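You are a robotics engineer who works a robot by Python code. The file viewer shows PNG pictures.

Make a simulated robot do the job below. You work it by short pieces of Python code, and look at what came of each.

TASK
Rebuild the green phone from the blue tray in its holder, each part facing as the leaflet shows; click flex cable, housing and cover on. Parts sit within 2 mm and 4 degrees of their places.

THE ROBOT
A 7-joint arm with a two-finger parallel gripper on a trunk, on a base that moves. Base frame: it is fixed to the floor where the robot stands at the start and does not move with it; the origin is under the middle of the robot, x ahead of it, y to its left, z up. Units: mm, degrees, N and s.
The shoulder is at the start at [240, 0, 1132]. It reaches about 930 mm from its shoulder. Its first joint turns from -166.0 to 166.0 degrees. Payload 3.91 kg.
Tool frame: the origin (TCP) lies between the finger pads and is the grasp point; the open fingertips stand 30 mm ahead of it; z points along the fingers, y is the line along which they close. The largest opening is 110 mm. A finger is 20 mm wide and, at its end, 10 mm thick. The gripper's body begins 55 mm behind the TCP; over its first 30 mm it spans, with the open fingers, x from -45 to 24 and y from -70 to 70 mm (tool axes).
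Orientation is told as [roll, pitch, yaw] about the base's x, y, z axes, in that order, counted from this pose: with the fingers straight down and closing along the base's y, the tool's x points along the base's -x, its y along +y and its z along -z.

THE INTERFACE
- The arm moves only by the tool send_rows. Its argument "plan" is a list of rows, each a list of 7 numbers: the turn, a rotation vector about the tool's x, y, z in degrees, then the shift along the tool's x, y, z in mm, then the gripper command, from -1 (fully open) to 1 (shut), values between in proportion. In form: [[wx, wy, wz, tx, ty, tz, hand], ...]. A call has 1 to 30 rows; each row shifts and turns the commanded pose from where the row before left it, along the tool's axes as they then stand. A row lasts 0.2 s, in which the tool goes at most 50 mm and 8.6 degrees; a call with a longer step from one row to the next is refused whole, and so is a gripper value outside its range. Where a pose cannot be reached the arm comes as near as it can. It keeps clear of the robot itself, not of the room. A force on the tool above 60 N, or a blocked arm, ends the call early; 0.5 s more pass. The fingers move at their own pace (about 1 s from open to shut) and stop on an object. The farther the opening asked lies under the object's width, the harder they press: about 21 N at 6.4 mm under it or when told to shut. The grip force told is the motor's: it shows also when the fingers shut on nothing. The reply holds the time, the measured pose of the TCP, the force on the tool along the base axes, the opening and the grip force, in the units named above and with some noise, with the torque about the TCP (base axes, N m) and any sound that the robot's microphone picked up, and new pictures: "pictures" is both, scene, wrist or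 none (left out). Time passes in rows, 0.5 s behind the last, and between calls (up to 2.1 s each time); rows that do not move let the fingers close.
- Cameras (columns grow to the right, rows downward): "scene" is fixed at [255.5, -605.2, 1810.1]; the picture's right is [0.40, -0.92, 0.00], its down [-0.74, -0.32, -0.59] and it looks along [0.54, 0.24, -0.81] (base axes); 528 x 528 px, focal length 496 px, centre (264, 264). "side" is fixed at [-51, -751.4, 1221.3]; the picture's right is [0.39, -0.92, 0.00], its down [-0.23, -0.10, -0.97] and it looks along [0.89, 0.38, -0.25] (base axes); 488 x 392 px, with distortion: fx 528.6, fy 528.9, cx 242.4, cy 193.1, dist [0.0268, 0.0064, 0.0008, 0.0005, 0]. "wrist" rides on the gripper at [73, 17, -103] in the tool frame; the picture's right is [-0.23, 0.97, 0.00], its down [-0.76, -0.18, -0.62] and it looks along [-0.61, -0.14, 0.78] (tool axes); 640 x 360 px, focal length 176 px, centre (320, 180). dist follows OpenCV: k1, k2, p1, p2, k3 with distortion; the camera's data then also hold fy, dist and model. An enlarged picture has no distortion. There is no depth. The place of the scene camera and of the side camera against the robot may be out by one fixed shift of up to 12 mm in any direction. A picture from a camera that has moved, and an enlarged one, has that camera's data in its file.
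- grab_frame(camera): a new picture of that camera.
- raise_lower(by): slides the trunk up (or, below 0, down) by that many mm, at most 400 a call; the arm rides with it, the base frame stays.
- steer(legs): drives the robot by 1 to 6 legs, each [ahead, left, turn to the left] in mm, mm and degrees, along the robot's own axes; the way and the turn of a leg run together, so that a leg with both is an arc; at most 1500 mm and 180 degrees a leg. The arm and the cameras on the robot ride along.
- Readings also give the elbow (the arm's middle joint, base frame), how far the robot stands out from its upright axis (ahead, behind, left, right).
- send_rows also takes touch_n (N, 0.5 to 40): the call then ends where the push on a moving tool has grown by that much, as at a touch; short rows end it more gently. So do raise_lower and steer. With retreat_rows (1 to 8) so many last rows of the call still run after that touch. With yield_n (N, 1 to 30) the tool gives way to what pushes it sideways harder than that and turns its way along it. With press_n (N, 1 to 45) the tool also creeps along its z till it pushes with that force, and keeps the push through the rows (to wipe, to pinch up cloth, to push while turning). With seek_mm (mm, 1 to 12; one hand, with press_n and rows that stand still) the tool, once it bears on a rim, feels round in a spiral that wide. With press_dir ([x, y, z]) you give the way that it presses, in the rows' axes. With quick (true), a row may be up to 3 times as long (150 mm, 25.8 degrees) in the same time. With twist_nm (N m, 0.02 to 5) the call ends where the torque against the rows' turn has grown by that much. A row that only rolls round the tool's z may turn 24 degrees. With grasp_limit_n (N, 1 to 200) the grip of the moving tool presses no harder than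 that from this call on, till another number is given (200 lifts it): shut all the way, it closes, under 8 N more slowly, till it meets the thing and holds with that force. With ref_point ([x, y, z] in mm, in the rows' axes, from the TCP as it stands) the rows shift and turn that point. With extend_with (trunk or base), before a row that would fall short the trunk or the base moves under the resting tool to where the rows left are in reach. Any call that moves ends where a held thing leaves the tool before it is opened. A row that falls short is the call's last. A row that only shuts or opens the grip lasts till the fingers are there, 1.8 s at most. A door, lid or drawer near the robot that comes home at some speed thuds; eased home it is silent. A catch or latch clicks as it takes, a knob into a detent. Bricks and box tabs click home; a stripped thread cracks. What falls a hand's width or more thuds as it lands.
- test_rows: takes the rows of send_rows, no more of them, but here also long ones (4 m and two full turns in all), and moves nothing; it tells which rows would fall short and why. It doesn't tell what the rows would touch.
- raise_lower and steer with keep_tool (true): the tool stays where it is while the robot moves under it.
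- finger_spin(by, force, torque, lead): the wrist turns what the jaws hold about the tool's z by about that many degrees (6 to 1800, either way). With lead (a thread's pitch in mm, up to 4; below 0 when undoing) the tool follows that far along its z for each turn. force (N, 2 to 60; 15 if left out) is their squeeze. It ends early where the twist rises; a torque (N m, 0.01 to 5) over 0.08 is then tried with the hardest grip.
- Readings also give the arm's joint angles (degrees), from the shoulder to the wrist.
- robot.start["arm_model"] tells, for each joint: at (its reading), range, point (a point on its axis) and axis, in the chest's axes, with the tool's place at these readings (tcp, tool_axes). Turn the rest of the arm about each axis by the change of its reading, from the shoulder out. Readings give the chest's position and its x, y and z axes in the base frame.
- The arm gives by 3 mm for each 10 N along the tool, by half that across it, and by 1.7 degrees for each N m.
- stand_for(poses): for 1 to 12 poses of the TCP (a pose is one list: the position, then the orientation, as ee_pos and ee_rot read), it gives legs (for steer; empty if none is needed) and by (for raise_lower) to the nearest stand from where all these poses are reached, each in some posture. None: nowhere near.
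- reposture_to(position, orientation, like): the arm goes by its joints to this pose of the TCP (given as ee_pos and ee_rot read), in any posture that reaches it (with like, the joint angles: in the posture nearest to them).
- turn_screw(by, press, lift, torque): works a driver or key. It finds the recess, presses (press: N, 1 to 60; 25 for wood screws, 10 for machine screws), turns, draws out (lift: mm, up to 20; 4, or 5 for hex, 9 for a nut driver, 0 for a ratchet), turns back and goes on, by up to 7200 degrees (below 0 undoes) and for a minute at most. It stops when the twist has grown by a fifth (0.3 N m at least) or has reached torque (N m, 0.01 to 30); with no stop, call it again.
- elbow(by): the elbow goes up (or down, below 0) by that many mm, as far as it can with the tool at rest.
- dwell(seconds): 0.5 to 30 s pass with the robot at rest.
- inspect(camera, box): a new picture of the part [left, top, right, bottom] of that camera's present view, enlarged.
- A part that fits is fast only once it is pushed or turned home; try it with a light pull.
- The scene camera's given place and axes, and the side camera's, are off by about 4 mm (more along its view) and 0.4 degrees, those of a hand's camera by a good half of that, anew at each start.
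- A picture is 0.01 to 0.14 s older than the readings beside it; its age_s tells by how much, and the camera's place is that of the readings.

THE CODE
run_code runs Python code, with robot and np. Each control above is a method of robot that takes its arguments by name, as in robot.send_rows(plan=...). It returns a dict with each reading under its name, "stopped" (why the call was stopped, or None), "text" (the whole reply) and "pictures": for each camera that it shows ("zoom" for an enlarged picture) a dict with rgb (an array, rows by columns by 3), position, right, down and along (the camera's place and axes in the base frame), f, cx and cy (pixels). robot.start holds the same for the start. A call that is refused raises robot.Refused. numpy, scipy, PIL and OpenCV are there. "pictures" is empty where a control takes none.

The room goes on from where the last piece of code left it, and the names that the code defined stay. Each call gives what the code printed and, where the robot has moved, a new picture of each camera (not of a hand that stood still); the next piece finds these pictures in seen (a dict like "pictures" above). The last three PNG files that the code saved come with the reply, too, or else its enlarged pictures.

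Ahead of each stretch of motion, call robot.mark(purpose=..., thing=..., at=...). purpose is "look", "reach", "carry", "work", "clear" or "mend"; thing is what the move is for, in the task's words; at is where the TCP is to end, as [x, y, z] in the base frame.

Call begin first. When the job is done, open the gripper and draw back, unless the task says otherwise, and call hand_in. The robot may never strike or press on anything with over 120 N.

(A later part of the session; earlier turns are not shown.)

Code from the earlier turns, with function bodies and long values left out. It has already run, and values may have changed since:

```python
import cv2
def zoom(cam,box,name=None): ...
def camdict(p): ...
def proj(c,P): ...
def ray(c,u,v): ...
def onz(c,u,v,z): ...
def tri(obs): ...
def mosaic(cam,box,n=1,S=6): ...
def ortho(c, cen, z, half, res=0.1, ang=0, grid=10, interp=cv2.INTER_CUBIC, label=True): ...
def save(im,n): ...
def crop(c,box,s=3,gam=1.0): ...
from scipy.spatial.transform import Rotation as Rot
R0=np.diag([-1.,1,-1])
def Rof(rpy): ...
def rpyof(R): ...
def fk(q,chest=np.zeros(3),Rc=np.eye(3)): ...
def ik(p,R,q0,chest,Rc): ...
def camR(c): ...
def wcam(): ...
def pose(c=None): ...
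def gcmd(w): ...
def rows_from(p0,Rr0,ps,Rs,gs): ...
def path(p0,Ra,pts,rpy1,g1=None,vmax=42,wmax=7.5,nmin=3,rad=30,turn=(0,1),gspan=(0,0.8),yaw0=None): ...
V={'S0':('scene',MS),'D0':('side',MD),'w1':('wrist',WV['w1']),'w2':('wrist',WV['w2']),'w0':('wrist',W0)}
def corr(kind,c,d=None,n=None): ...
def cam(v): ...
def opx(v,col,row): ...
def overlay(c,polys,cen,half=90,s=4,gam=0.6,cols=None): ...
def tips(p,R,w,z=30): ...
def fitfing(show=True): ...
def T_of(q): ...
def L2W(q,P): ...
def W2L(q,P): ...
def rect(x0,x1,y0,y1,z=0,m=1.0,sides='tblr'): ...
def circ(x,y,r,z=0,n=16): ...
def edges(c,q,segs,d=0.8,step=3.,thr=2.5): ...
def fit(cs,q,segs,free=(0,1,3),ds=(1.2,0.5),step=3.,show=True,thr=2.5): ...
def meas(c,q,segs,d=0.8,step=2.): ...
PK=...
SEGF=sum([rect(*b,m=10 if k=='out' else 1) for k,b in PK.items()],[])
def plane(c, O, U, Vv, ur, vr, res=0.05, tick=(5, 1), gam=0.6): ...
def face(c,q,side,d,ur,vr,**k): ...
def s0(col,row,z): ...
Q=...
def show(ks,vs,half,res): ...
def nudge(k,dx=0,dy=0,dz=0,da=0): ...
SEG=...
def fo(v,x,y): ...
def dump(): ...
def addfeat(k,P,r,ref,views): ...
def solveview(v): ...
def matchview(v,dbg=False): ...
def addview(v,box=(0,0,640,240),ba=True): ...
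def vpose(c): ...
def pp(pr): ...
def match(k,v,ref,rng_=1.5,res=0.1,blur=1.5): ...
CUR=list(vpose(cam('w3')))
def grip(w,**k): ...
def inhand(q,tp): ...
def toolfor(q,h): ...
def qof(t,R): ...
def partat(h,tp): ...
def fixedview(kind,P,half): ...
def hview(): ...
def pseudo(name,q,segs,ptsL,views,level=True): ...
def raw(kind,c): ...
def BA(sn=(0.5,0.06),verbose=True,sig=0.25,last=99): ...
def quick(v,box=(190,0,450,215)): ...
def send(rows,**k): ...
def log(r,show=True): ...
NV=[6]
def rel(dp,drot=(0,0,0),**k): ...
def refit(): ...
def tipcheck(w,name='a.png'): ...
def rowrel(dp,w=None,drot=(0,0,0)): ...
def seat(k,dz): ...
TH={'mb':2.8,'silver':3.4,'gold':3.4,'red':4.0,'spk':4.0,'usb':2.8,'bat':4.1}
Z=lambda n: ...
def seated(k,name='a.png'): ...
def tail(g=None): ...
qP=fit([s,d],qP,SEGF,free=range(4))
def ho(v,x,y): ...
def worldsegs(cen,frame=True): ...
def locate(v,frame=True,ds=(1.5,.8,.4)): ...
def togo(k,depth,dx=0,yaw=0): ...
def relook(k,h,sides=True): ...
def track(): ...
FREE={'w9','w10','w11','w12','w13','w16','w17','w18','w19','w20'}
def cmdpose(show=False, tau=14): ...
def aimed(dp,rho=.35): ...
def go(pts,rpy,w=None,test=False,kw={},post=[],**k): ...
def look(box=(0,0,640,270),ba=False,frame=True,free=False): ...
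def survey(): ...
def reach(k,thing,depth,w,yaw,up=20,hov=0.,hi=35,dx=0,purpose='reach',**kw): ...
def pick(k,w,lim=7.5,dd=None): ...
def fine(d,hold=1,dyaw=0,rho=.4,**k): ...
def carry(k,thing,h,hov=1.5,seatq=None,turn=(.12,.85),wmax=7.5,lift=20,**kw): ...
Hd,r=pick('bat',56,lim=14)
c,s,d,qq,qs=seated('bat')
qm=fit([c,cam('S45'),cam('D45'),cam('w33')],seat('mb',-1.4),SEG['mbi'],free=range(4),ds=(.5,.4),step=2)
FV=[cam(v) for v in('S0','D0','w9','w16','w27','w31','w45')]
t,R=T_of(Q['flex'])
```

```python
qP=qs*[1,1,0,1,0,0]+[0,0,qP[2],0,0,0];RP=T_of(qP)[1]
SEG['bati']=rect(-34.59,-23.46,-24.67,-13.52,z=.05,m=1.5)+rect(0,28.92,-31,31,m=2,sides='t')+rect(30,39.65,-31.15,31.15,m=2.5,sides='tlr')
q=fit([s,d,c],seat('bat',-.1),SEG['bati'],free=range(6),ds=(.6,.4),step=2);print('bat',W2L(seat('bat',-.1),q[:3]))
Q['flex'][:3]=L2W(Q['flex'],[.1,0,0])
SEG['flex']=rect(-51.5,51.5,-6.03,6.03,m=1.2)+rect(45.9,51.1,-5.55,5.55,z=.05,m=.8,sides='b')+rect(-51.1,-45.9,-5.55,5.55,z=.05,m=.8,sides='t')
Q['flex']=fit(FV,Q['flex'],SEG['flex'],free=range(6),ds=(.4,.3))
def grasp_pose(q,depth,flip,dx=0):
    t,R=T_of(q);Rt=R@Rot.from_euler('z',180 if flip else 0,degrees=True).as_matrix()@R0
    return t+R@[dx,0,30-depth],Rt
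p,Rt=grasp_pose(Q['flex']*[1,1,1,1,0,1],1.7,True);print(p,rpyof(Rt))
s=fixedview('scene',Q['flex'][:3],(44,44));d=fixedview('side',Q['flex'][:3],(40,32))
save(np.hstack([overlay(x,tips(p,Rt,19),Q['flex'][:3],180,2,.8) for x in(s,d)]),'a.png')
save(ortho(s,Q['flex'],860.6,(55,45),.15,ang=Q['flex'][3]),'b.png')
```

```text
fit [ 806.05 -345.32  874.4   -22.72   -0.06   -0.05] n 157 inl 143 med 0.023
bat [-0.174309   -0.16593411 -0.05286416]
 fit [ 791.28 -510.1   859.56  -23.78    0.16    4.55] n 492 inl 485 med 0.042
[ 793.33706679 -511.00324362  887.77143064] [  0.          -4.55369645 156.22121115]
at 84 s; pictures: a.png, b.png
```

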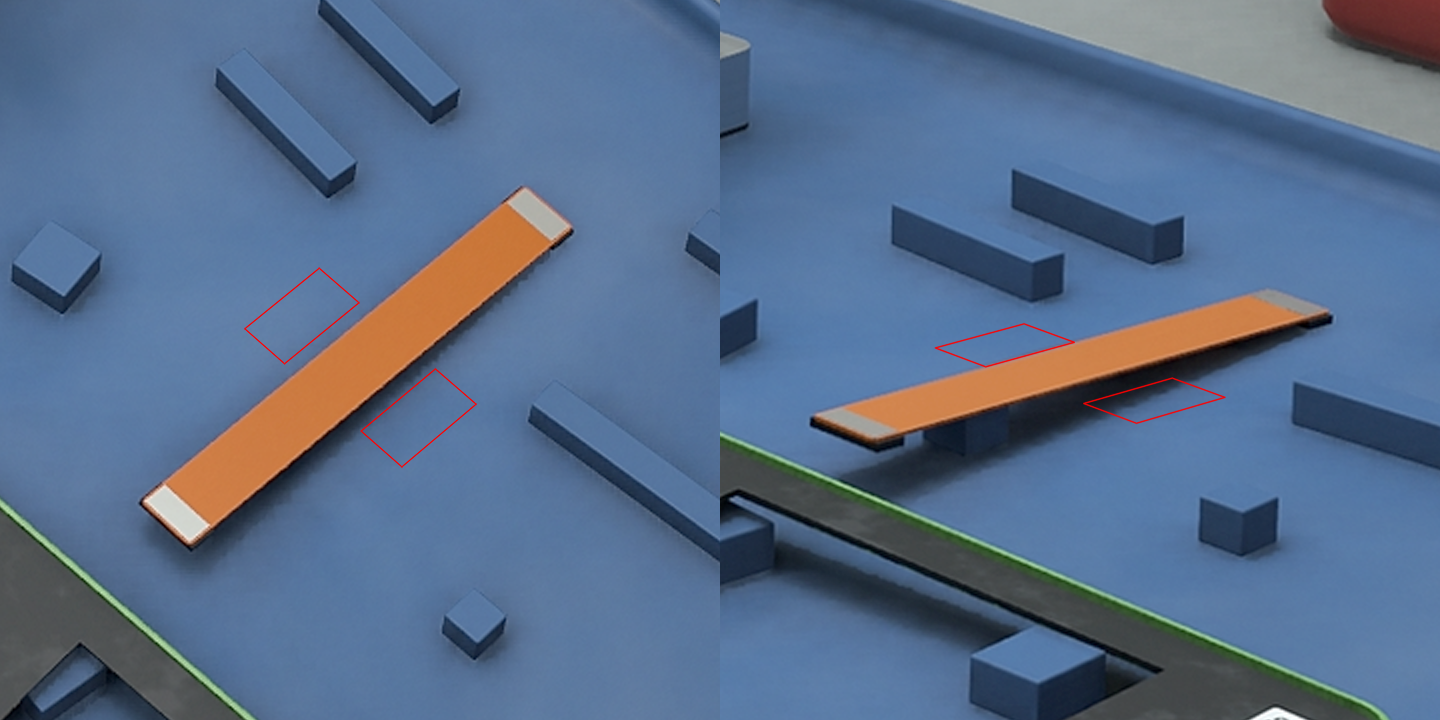

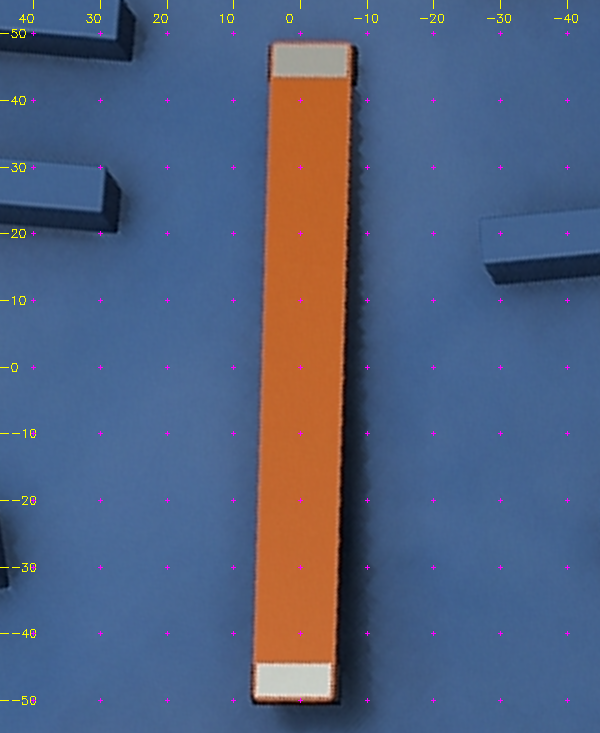

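```python
def reach2(k,thing,p,Rt,w,up=20,hi=35,turn=(.12,.85),wmax=7.5,gspan=(.15,1),**kw):
    robot.mark(purpose='reach',thing=thing,at=p.round(1).tolist())
    top=p-Rt[:,2]*max(hi,CUR[0][2]+up-p[2])
    r=go([CUR[0]+[0,0,up],top,p-Rt[:,2]*3],rpyof(Rt),w,vmax=36,rad=20,turn=turn,wmax=wmax,gspan=gspan,post=tail(w),kw=dict(grasp_limit_n=200),**kw)
    c=look(free=True)
    try:q=fit([c],Q[k],SEG[k],free=(0,1,3),ds=(.7,.4),step=2);print(' part seen',(q-Q[k]).round(2))
    except Exception:print(' PART NOT SEEN')
    h=inhand(Q[k],CUR);print(' part in tool',qof(h[0],R0.T@h[1]).round(2));return c
c=reach2('flex','flex cable',p,Rt,19)
s,d=hview();V['S51']=('scene',raw('scene',s));V['D51']=('side',raw('side',d))
print(fit([s,d],qP,SEGF,free=range(4),ds=(.5,.4))-qP)
```

```text
t 86.9 stop None | cam [ 792.84 -512.48  888.08] [  0.15  -4.54 156.32] | F [-0.1, -0.2, -0.3] T [-0.04, 0.02, 0.01] open 18.9 0.1 [-4.9, 90.1, 95.1, 89.8, 85.8, 87.1, -60.8] {}
  aim [ 793.56 -511.1   890.76    0.     -4.55  156.22]
  w51 edges 437 inl 404 med 0.031 noise [ 0.6   0.79 -0.24  0.02  0.   -0.01]
  true [ 793.45 -511.66  887.85    0.13   -4.55  156.31]
 fit [ 791.22 -510.04  859.56  -23.85    0.16    4.55] n 100 inl 92 med 0.041
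 part seen [-0.06  0.06  0.   -0.07  0.    0.  ]
 part in tool [ -0.36  -0.63  28.41 179.91   0.29   0.  ]
 fit [ 818.34 -350.18  874.56  -22.58    0.      0.  ] n 733 inl 722 med 0.036
[ 0.05817305  0.04787185 -0.00050311  0.02227872  0.          0.        ]
at 87 s; pictures: scene, wrist, side, w.png
```

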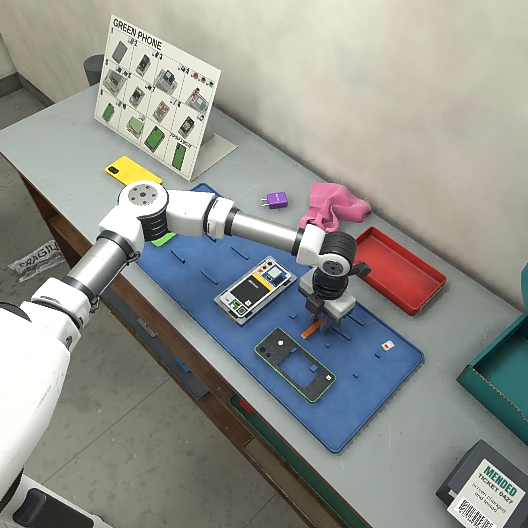

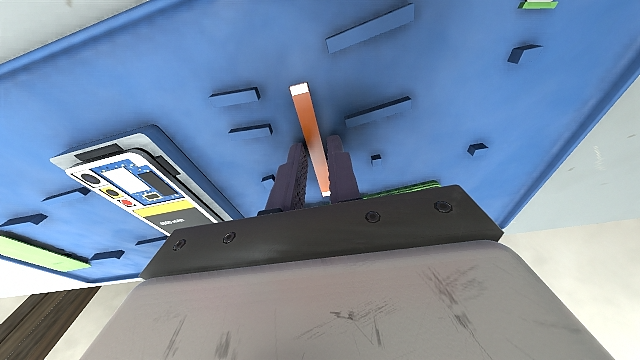

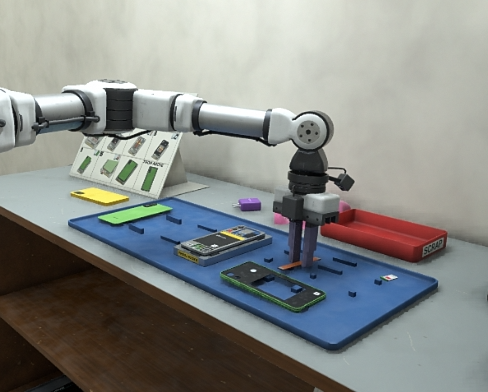

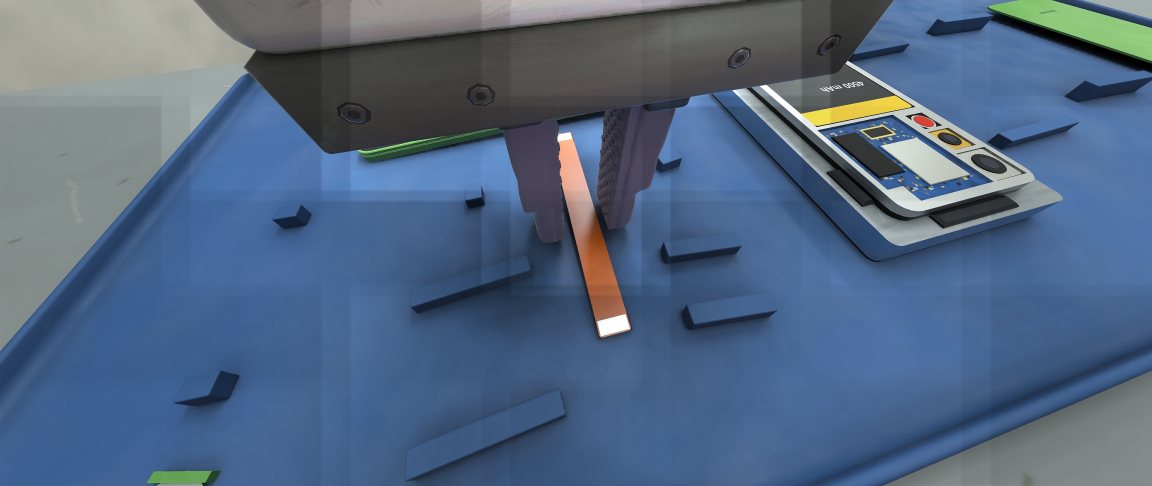

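```python
qP=fit([s,d],qP,SEGF,free=range(4),ds=(.5,.4));RP=T_of(qP)[1]
Hd,r=pick('flex',6.5,lim=6)
c=cam('w%d'%NV[0]);s=fixedview('scene',Q['flex'][:3],(44,44));d=fixedview('side',Q['flex'][:3],(40,32))
q=fit([c,s,d],partat(Hd,CUR),SEG['flex'],free=range(6),ds=(.5,.3));h=inhand(q,CUR);print(qof(h[0],R0.T@h[1]).round(2))
```

```text
fit [ 818.34 -350.18  874.56  -22.58    0.      0.  ] n 733 inl 722 med 0.036
t 88.1 stop None | cam [ 792.84 -512.39  888.18] [  0.15  -4.54 156.32] | F [0.4, 0.3, -0.1] T [-0.02, 0.01, 0.0] open 11.9 4.0 [-4.9, 90.1, 95.1, 89.8, 85.8, 87.2, -60.9] {'mean force': [-0.1, -0.17, -0.15]}
  w52 edges 367 inl 358 med 0.029 noise [ 0.47  0.95 -0.65  0.08 -0.01 -0.06]
  true [ 793.38 -511.24  887.58    0.07   -4.57  156.26]
 fit [ 791.03 -510.26  859.56  -23.75    0.16    4.55] n 82 inl 74 med 0.007
 in hand [ -0.32   0.01  28.14 179.99   0.23  -0.01]
 fit [ 791.01 -510.42  859.57  -23.49    0.16    4.55] n 196 inl 142 med 0.077
 fit [ 790.98 -510.46  859.78  -23.42   -1.96    4.72] n 145 inl 120 med 0.044
[  -0.3     0.22   27.91 -179.68   -1.92    0.15]
at 88 s; pictures: scene, wrist, side, w.png, b.png
```

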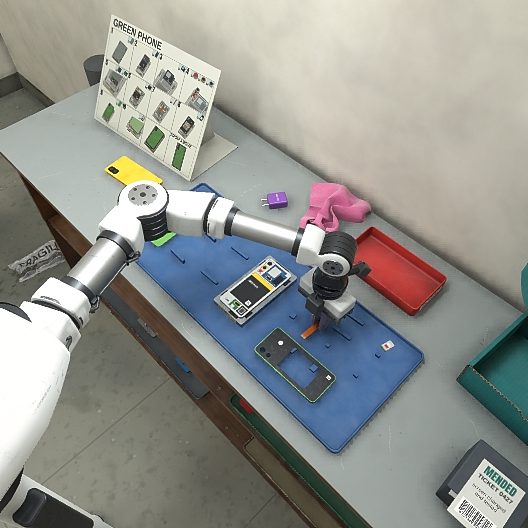

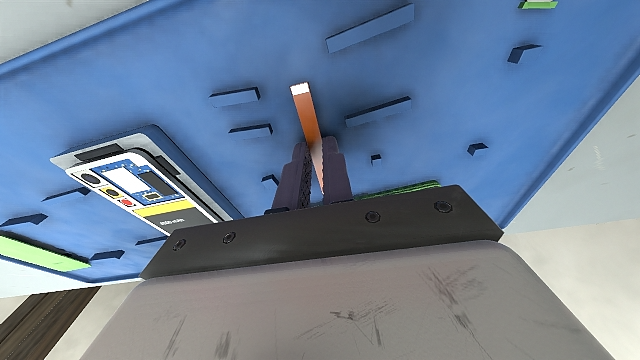

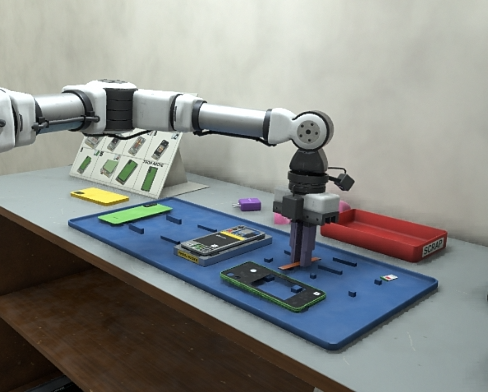

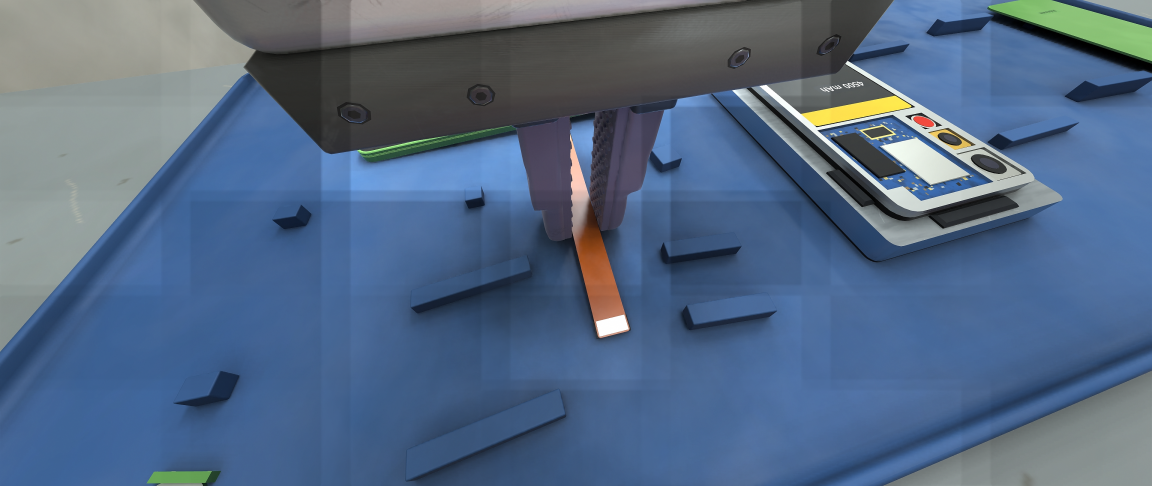

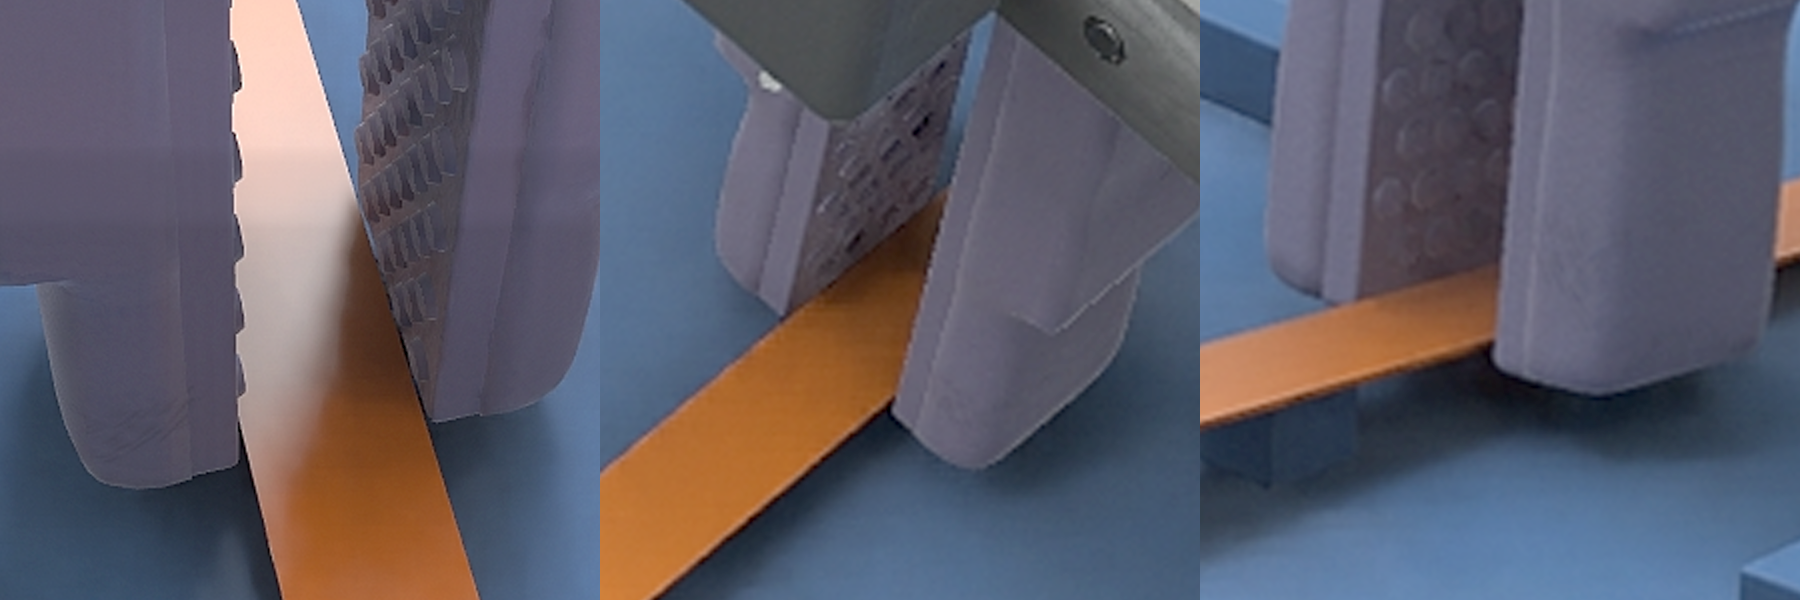

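```python
PK['flex']=(-63.5,39.5,-9.7,2.3);TH['flex']=0.6
FLEXSEAT=lambda:seat('flex',.6)+[0,0,0,.15,0,0]
r=carry('flex','flex cable',Hd,hov=3.6,seatq=FLEXSEAT())
c,q,qq,e=relook('flex',Hd);FREE.add('w%d'%NV[0]);cmdpose(3);
s,d=hview();save(np.hstack([crop(d,(0,0,672,384),1.5),cv2.resize(s['rgb'],(576,576))]),'a.png')
```

```text
t 90.6 stop None | cam [ 806.3  -350.44  907.62] [  0.29  -0.01 157.38] | F [-0.6, 0.4, 0.1] T [0.02, -0.02, 0.0] open 11.9 4.7 [-31.4, 92.7, 93.4, 110.9, 88.7, 85.7, -56.6] {}
  aim [ 806.18 -348.99  909.89    0.23   -0.01  157.57]
  w53 edges 581 inl 553 med 0.043 noise [-0.34  0.88 -0.84  0.06  0.02  0.  ]
  true [ 805.91 -349.46  906.85    0.24   -0.05  157.38]
 frame seen [ 0.01 -0.03  0.18  0.    0.    0.  ]
 slip [-0.46  0.19  0.   -0.    0.    0.  ]
 WRIST err [-0.61 -0.51  3.37] yaw -0.05 tilt [-0.02  0.04] | vs map [-0.59 -0.54  3.55] tip clear 2.29
 ALL err [-0.39 -0.58  3.67] yaw 0.05 frame [ 0.01 -0.01 -0.04 -0.02  0.    0.  ]
w48 [-0.42 -0.46  0.5  -0.03  0.27  0.11]
w51 [ 0.13 -0.57  0.07 -0.11  0.05  0.1 ]
w53 [-0.25 -0.42 -0.04 -0.    0.04 -0.19]
at 91 s; pictures: scene, wrist, side, w.png, a.png
```

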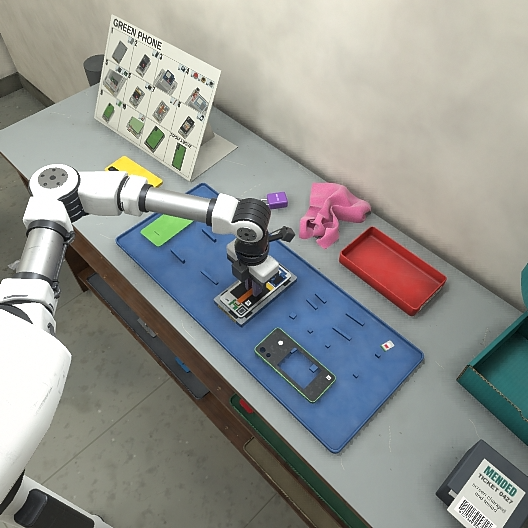

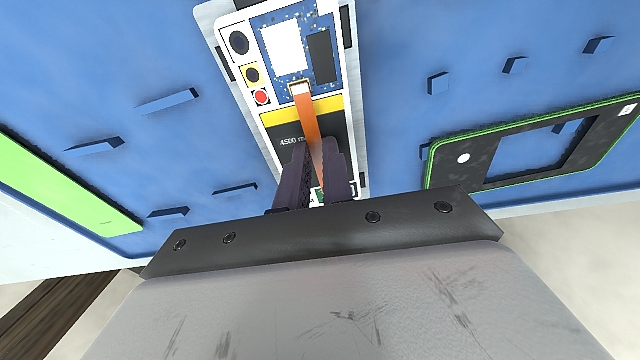

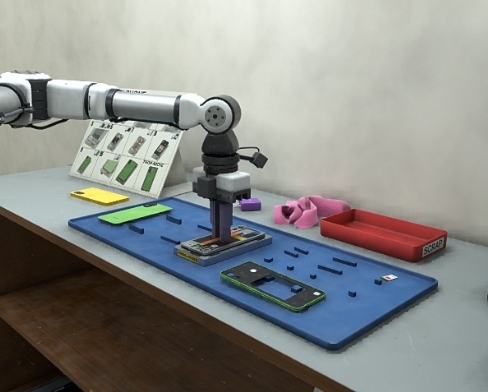

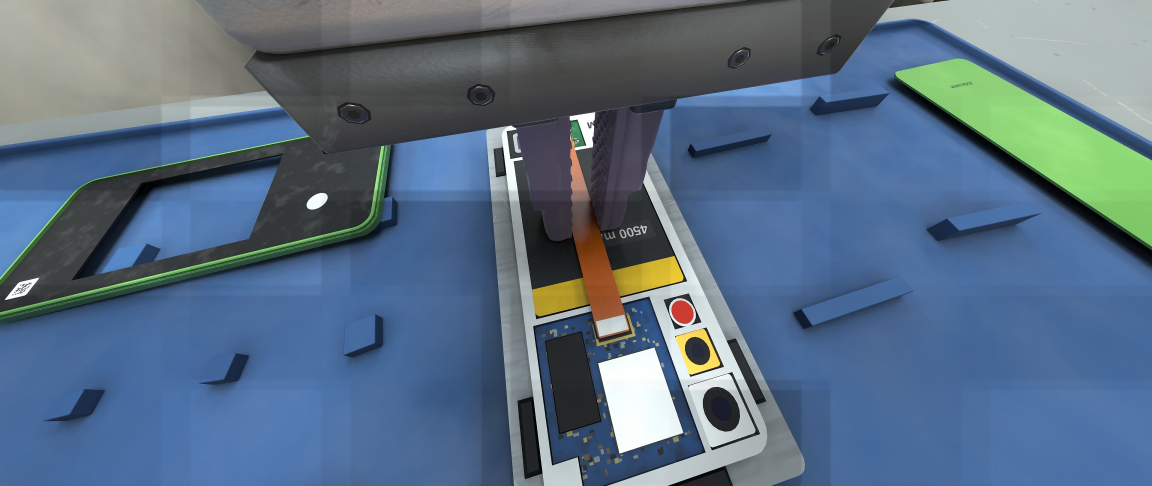

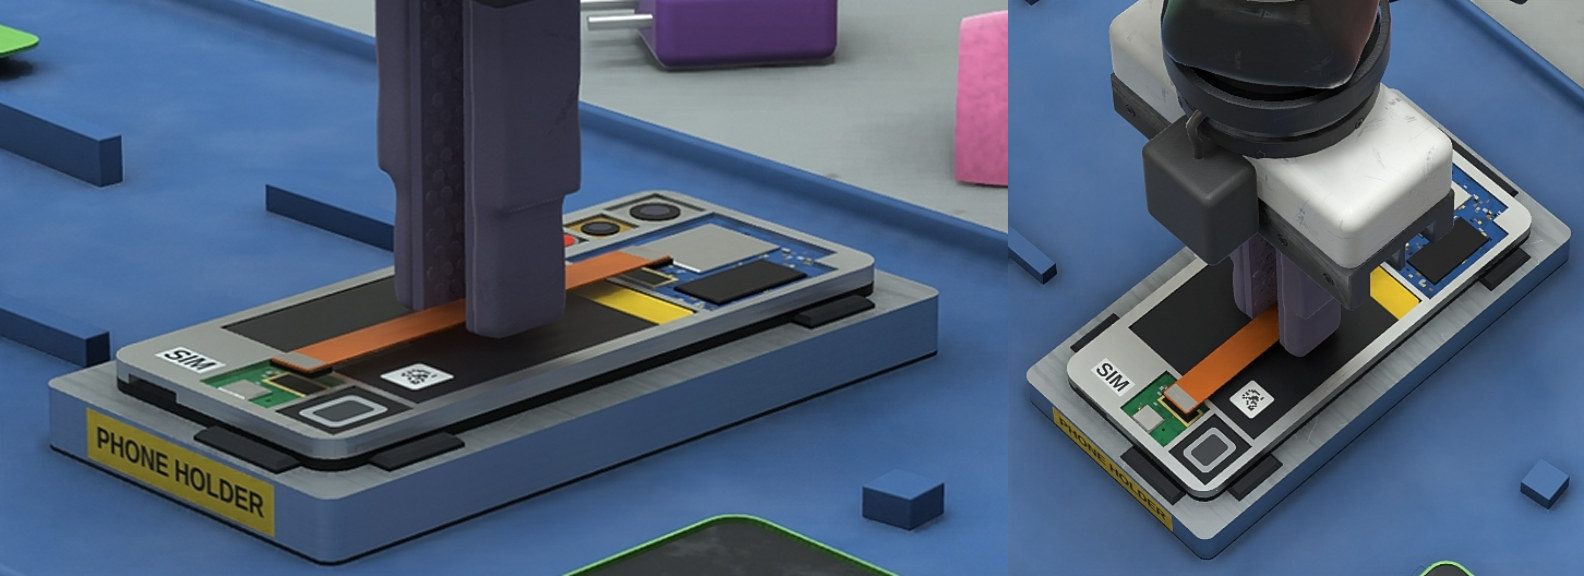

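```python
SEG['flex']=rect(-45,45,-6.03,6.03,m=0,sides='lr')+rect(45.9,51.1,-5.55,5.55,z=.05,m=.8,sides='b')+rect(-51.1,-45.9,-5.55,5.55,z=.05,m=.8,sides='t')
q=fit([c,s,d],partat(Hd,CUR),SEG['flex'],free=range(4),ds=(.6,.4));e=W2L(FLEXSEAT(),q[:3]);print(e)
r=fine([-e[0],.55,-1.85],rho=.5)
c,q,qq,e=relook('flex',Hd)
```

```text
fit [ 805.49 -349.49  878.83  -22.53   -0.02    0.04] n 111 inl 94 med 0.046
[-0.12624674 -0.60116187  3.67097945]
  cmd [ 0.2   0.25 -1.87]
t 91.5 stop None | cam [ 805.64 -351.07  904.94] [  0.25  -0.01 157.47] | F [0.8, 0.2, 0.1] T [0.01, 0.02, 0.01] open 11.9 4.1 [-31.4, 92.5, 93.7, 110.9, 88.9, 85.5, -56.7] {}
  w54 edges 550 inl 532 med 0.04 noise [ 0.33  1.43 -0.12  0.03  0.02 -0.08]
  true [ 806.   -349.5   904.86    0.23   -0.04  157.39]
 frame seen [-0.01 -0.03  0.19  0.01  0.    0.  ]
 slip [-0.01  0.01  0.   -0.01  0.    0.  ]
 WRIST err [-0.   -0.51  1.37] yaw -0.05 tilt [-0.01  0.03] | vs map [ 0.   -0.54  1.56] tip clear 0.3
 ALL err [-0.01 -0.53  1.64] yaw 0.05 frame [-0.05 -0.05  0.06 -0.03  0.    0.  ]
at 92 s; pictures: scene, wrist, side, w.png, a.png
```

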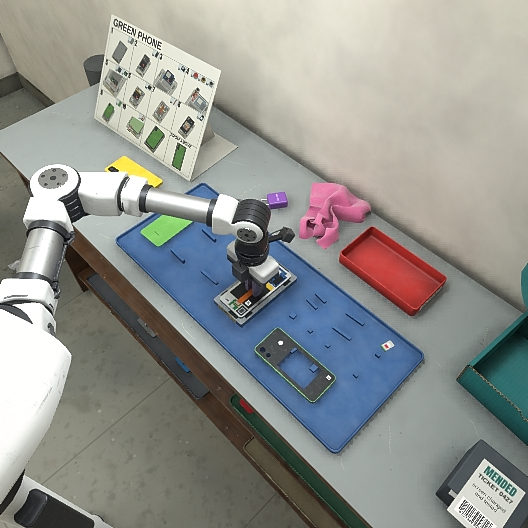

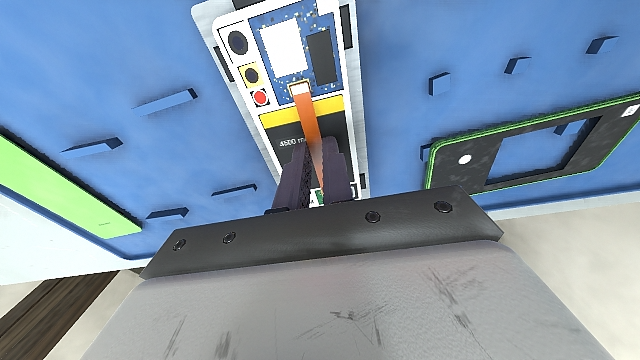

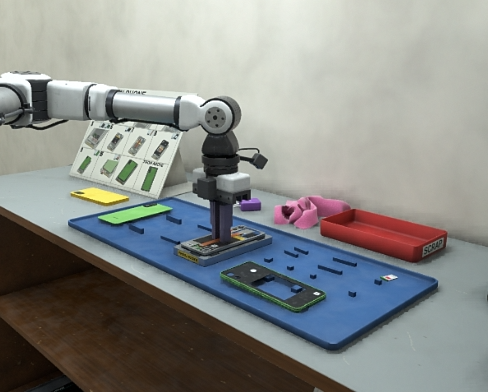

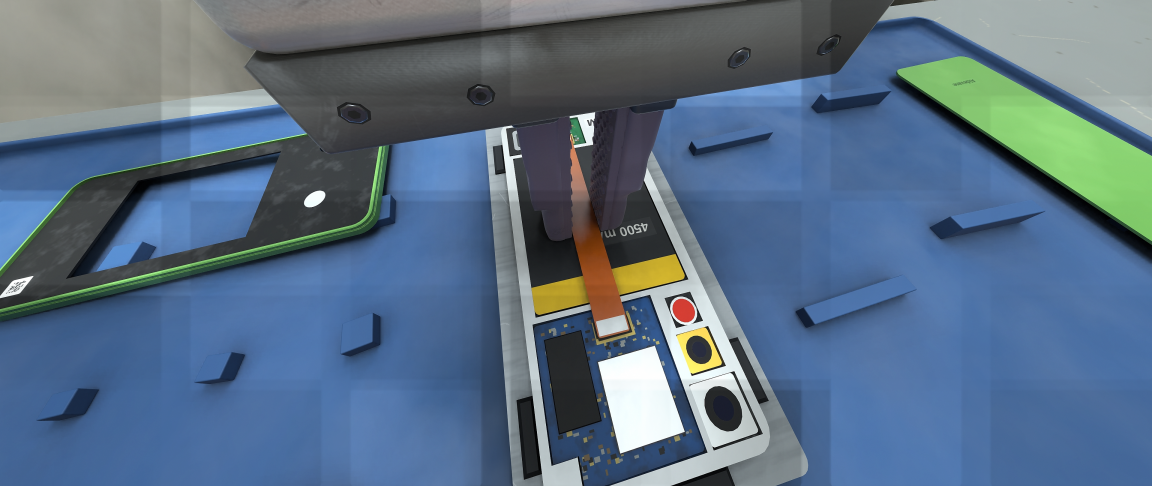

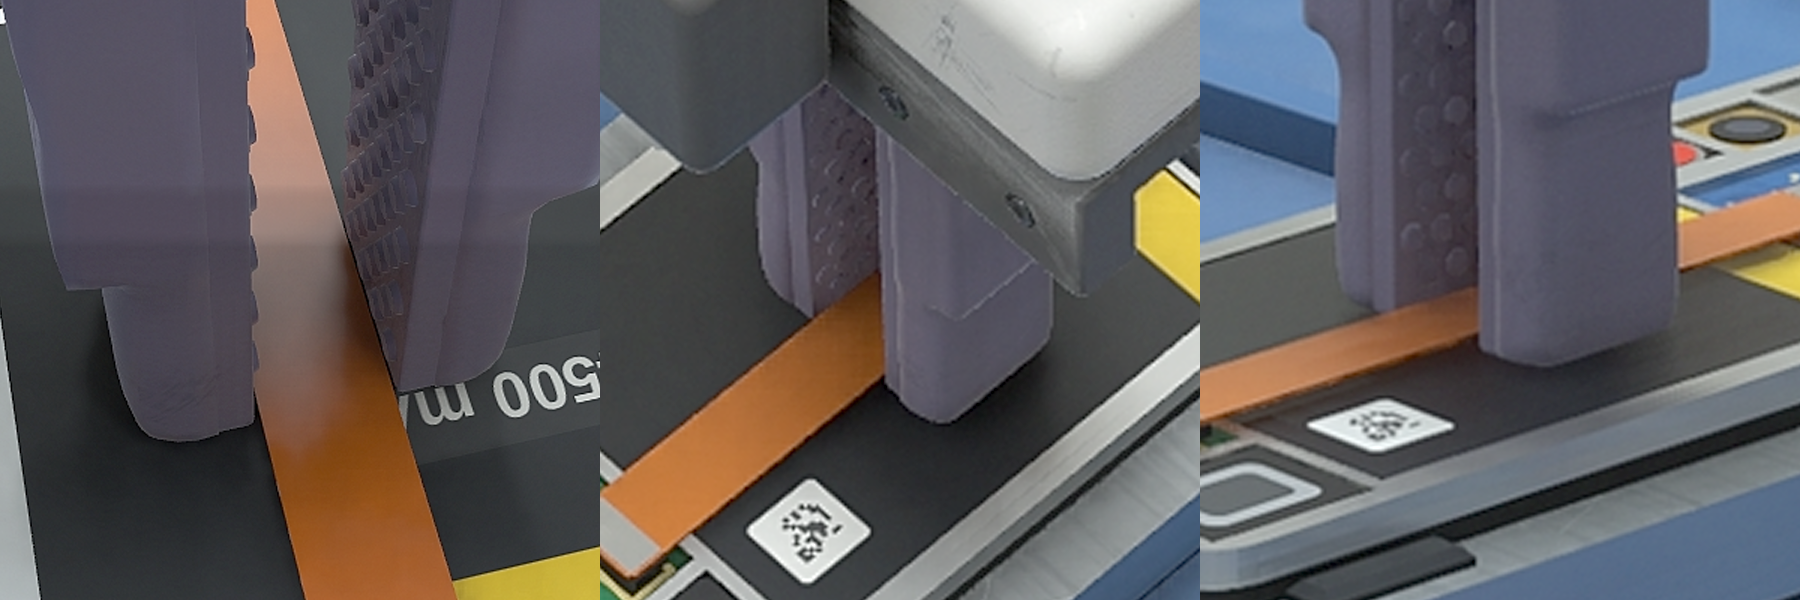

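```python
FREE.add('w54')
robot.mark(purpose='clear',thing='flex cable',at=CUR[0].round(1).tolist())
r=grip(16)
c=look();s,d=hview()
def flexstate(cs):
    q=fit(cs,FLEXSEAT()+[0,-.4,.3,0,0,0],SEG['flex'],free=(0,1,2,3,5),ds=(.8,.5,.35));print('flex',W2L(FLEXSEAT(),q[:3]).round(2),(q[3:]-[qP[3],0,0]).round(2));return q
q=flexstate([c,s,d])
def ends(c,d,name='a.png'):
    save(np.vstack([np.hstack([overlay(x,[],L2W(qP,[X,-3.7,0]),h,250/h,.75)[50:450] for x,h in((c,125),(s,62.5),(d,62.5))]) for X in(37,-61)]),name)
ends(c,d)
```

```text
t 92.3 stop None | cam [ 805.31 -348.63  905.59] [  0.19   0.12 157.35] | F [-0.4, -0.2, -0.2] T [0.0, -0.03, -0.02] open 15.6 0.0 [-31.6, 92.6, 93.7, 111.0, 88.9, 85.5, -56.7] {'mean force': [-0.06, 0.24, -0.21]}
  w55 edges 565 inl 531 med 0.049 noise [ 0.41  0.07 -0.82 -0.01  0.11 -0.01]
  true [ 805.52 -348.58  904.87    0.24    0.03  157.35]
 fit [ 805.72 -348.73  876.2   -22.64    0.      0.19] n 118 inl 106 med 0.04
flex [-0.2   0.19  1.04] [-0.05  0.    0.19]
at 92 s; pictures: scene, wrist, side, w.png, a.png
```

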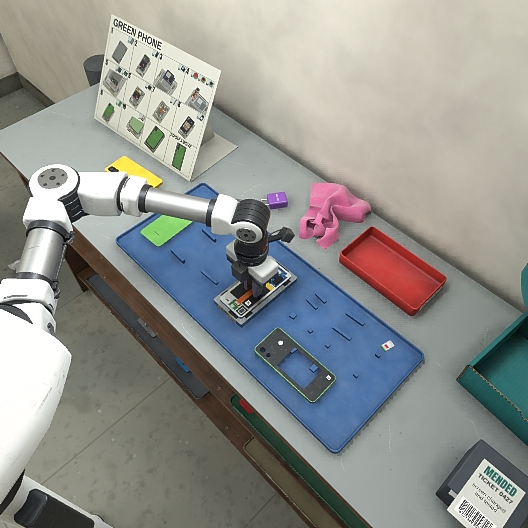

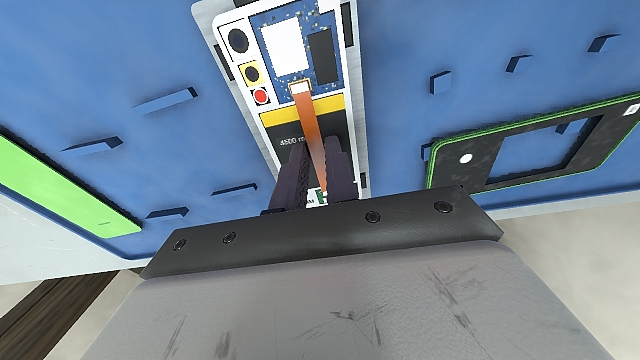

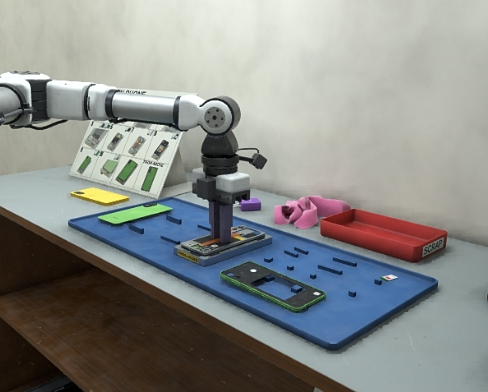

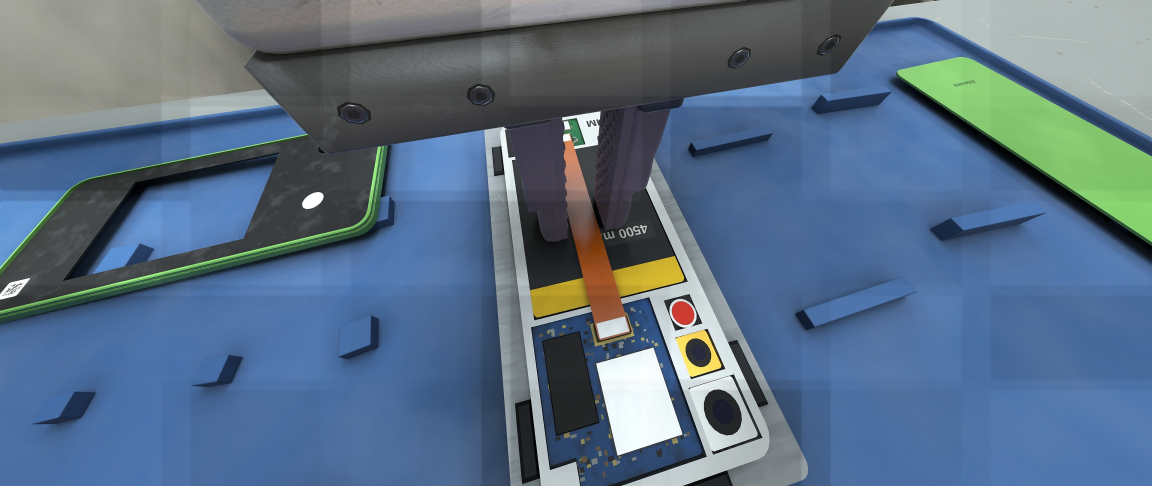

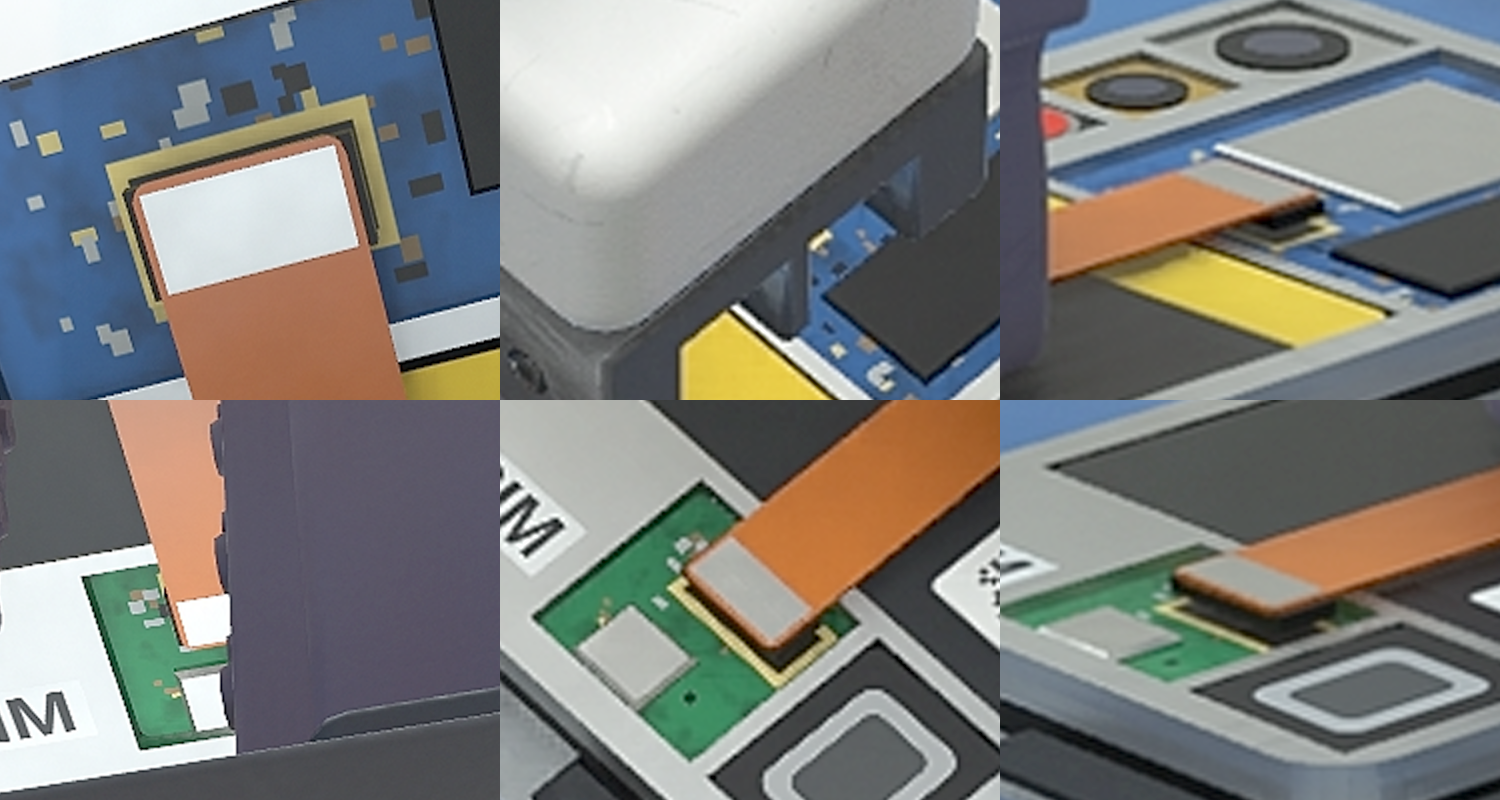

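```python
def tipat(x,y,z): return L2W(qP,[x,y,z+30])
def press(x,y,ztop,zseat,F,yaw,thing,w=0,up=7,gspan=(.3,1),kw={}):
    robot.mark(purpose='work',thing=thing,at=tipat(x,y,zseat).round(1).tolist())
    p0=cmdpose()[0];zt=tipat(x,y,ztop+up)[2];dist=ztop+1.5-zseat+F*.3;n=int(np.ceil(dist/1.3));g=gcmd(w)
    r=go([np.r_[p0[:2],zt],tipat(x,y,ztop+up),tipat(x,y,ztop+1.5)],[0,0,yaw],w,vmax=22,rad=4,nmin=6,gspan=gspan,post=[[0,0,0,0,0,dist/n,g]]*n+[[0,0,0,0,0,0,g]]*2,kw=kw)
    print([l for l in r['text'].split('\n') if l.split(':')[0] not in robot.start]);return r
r=press(35,-3.6,1.65,.6,15,qP[3]+180,'flex cable',kw=dict(grasp_limit_n=200))
c=look();s,d=hview();print('tip',W2L(qP,CUR[0]+CUR[1]@[0,0,30]).round(2));q=flexstate([c,s,d]);ends(c,d)
```

```text
t 95.2 stop None | cam [ 848.83 -367.08  906.13] [  0.12   0.1  157.33] | F [1.4, 1.1, 10.0] T [0.08, 0.04, -0.05] open 0.1 17.0 [-26.5, 92.3, 93.8, 100.8, 88.5, 85.7, -51.5] {'mean force': [1.26, 0.9, 10.76]}
  aim [ 849.27 -366.94  907.71    0.      0.    157.42]
['mean force: [1.26, 0.9, 10.76]', "joints allow a turn about the tool's z of: [220.0, -120.0]"]
  w56 edges 493 inl 480 med 0.038 noise [ 0.39  0.37 -1.14 -0.05 -0.03  0.04]
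  true [ 849.24 -366.84  904.92    0.15    0.15  157.38]
tip [35.01 -3.59  0.37]
 fit [ 805.67 -348.84  875.23  -22.94    0.      0.42] n 116 inl 111 med 0.041
flex [-0.21  0.08  0.07] [-0.36  0.    0.42]
at 95 s; pictures: scene, wrist, side, w.png, a.png
```

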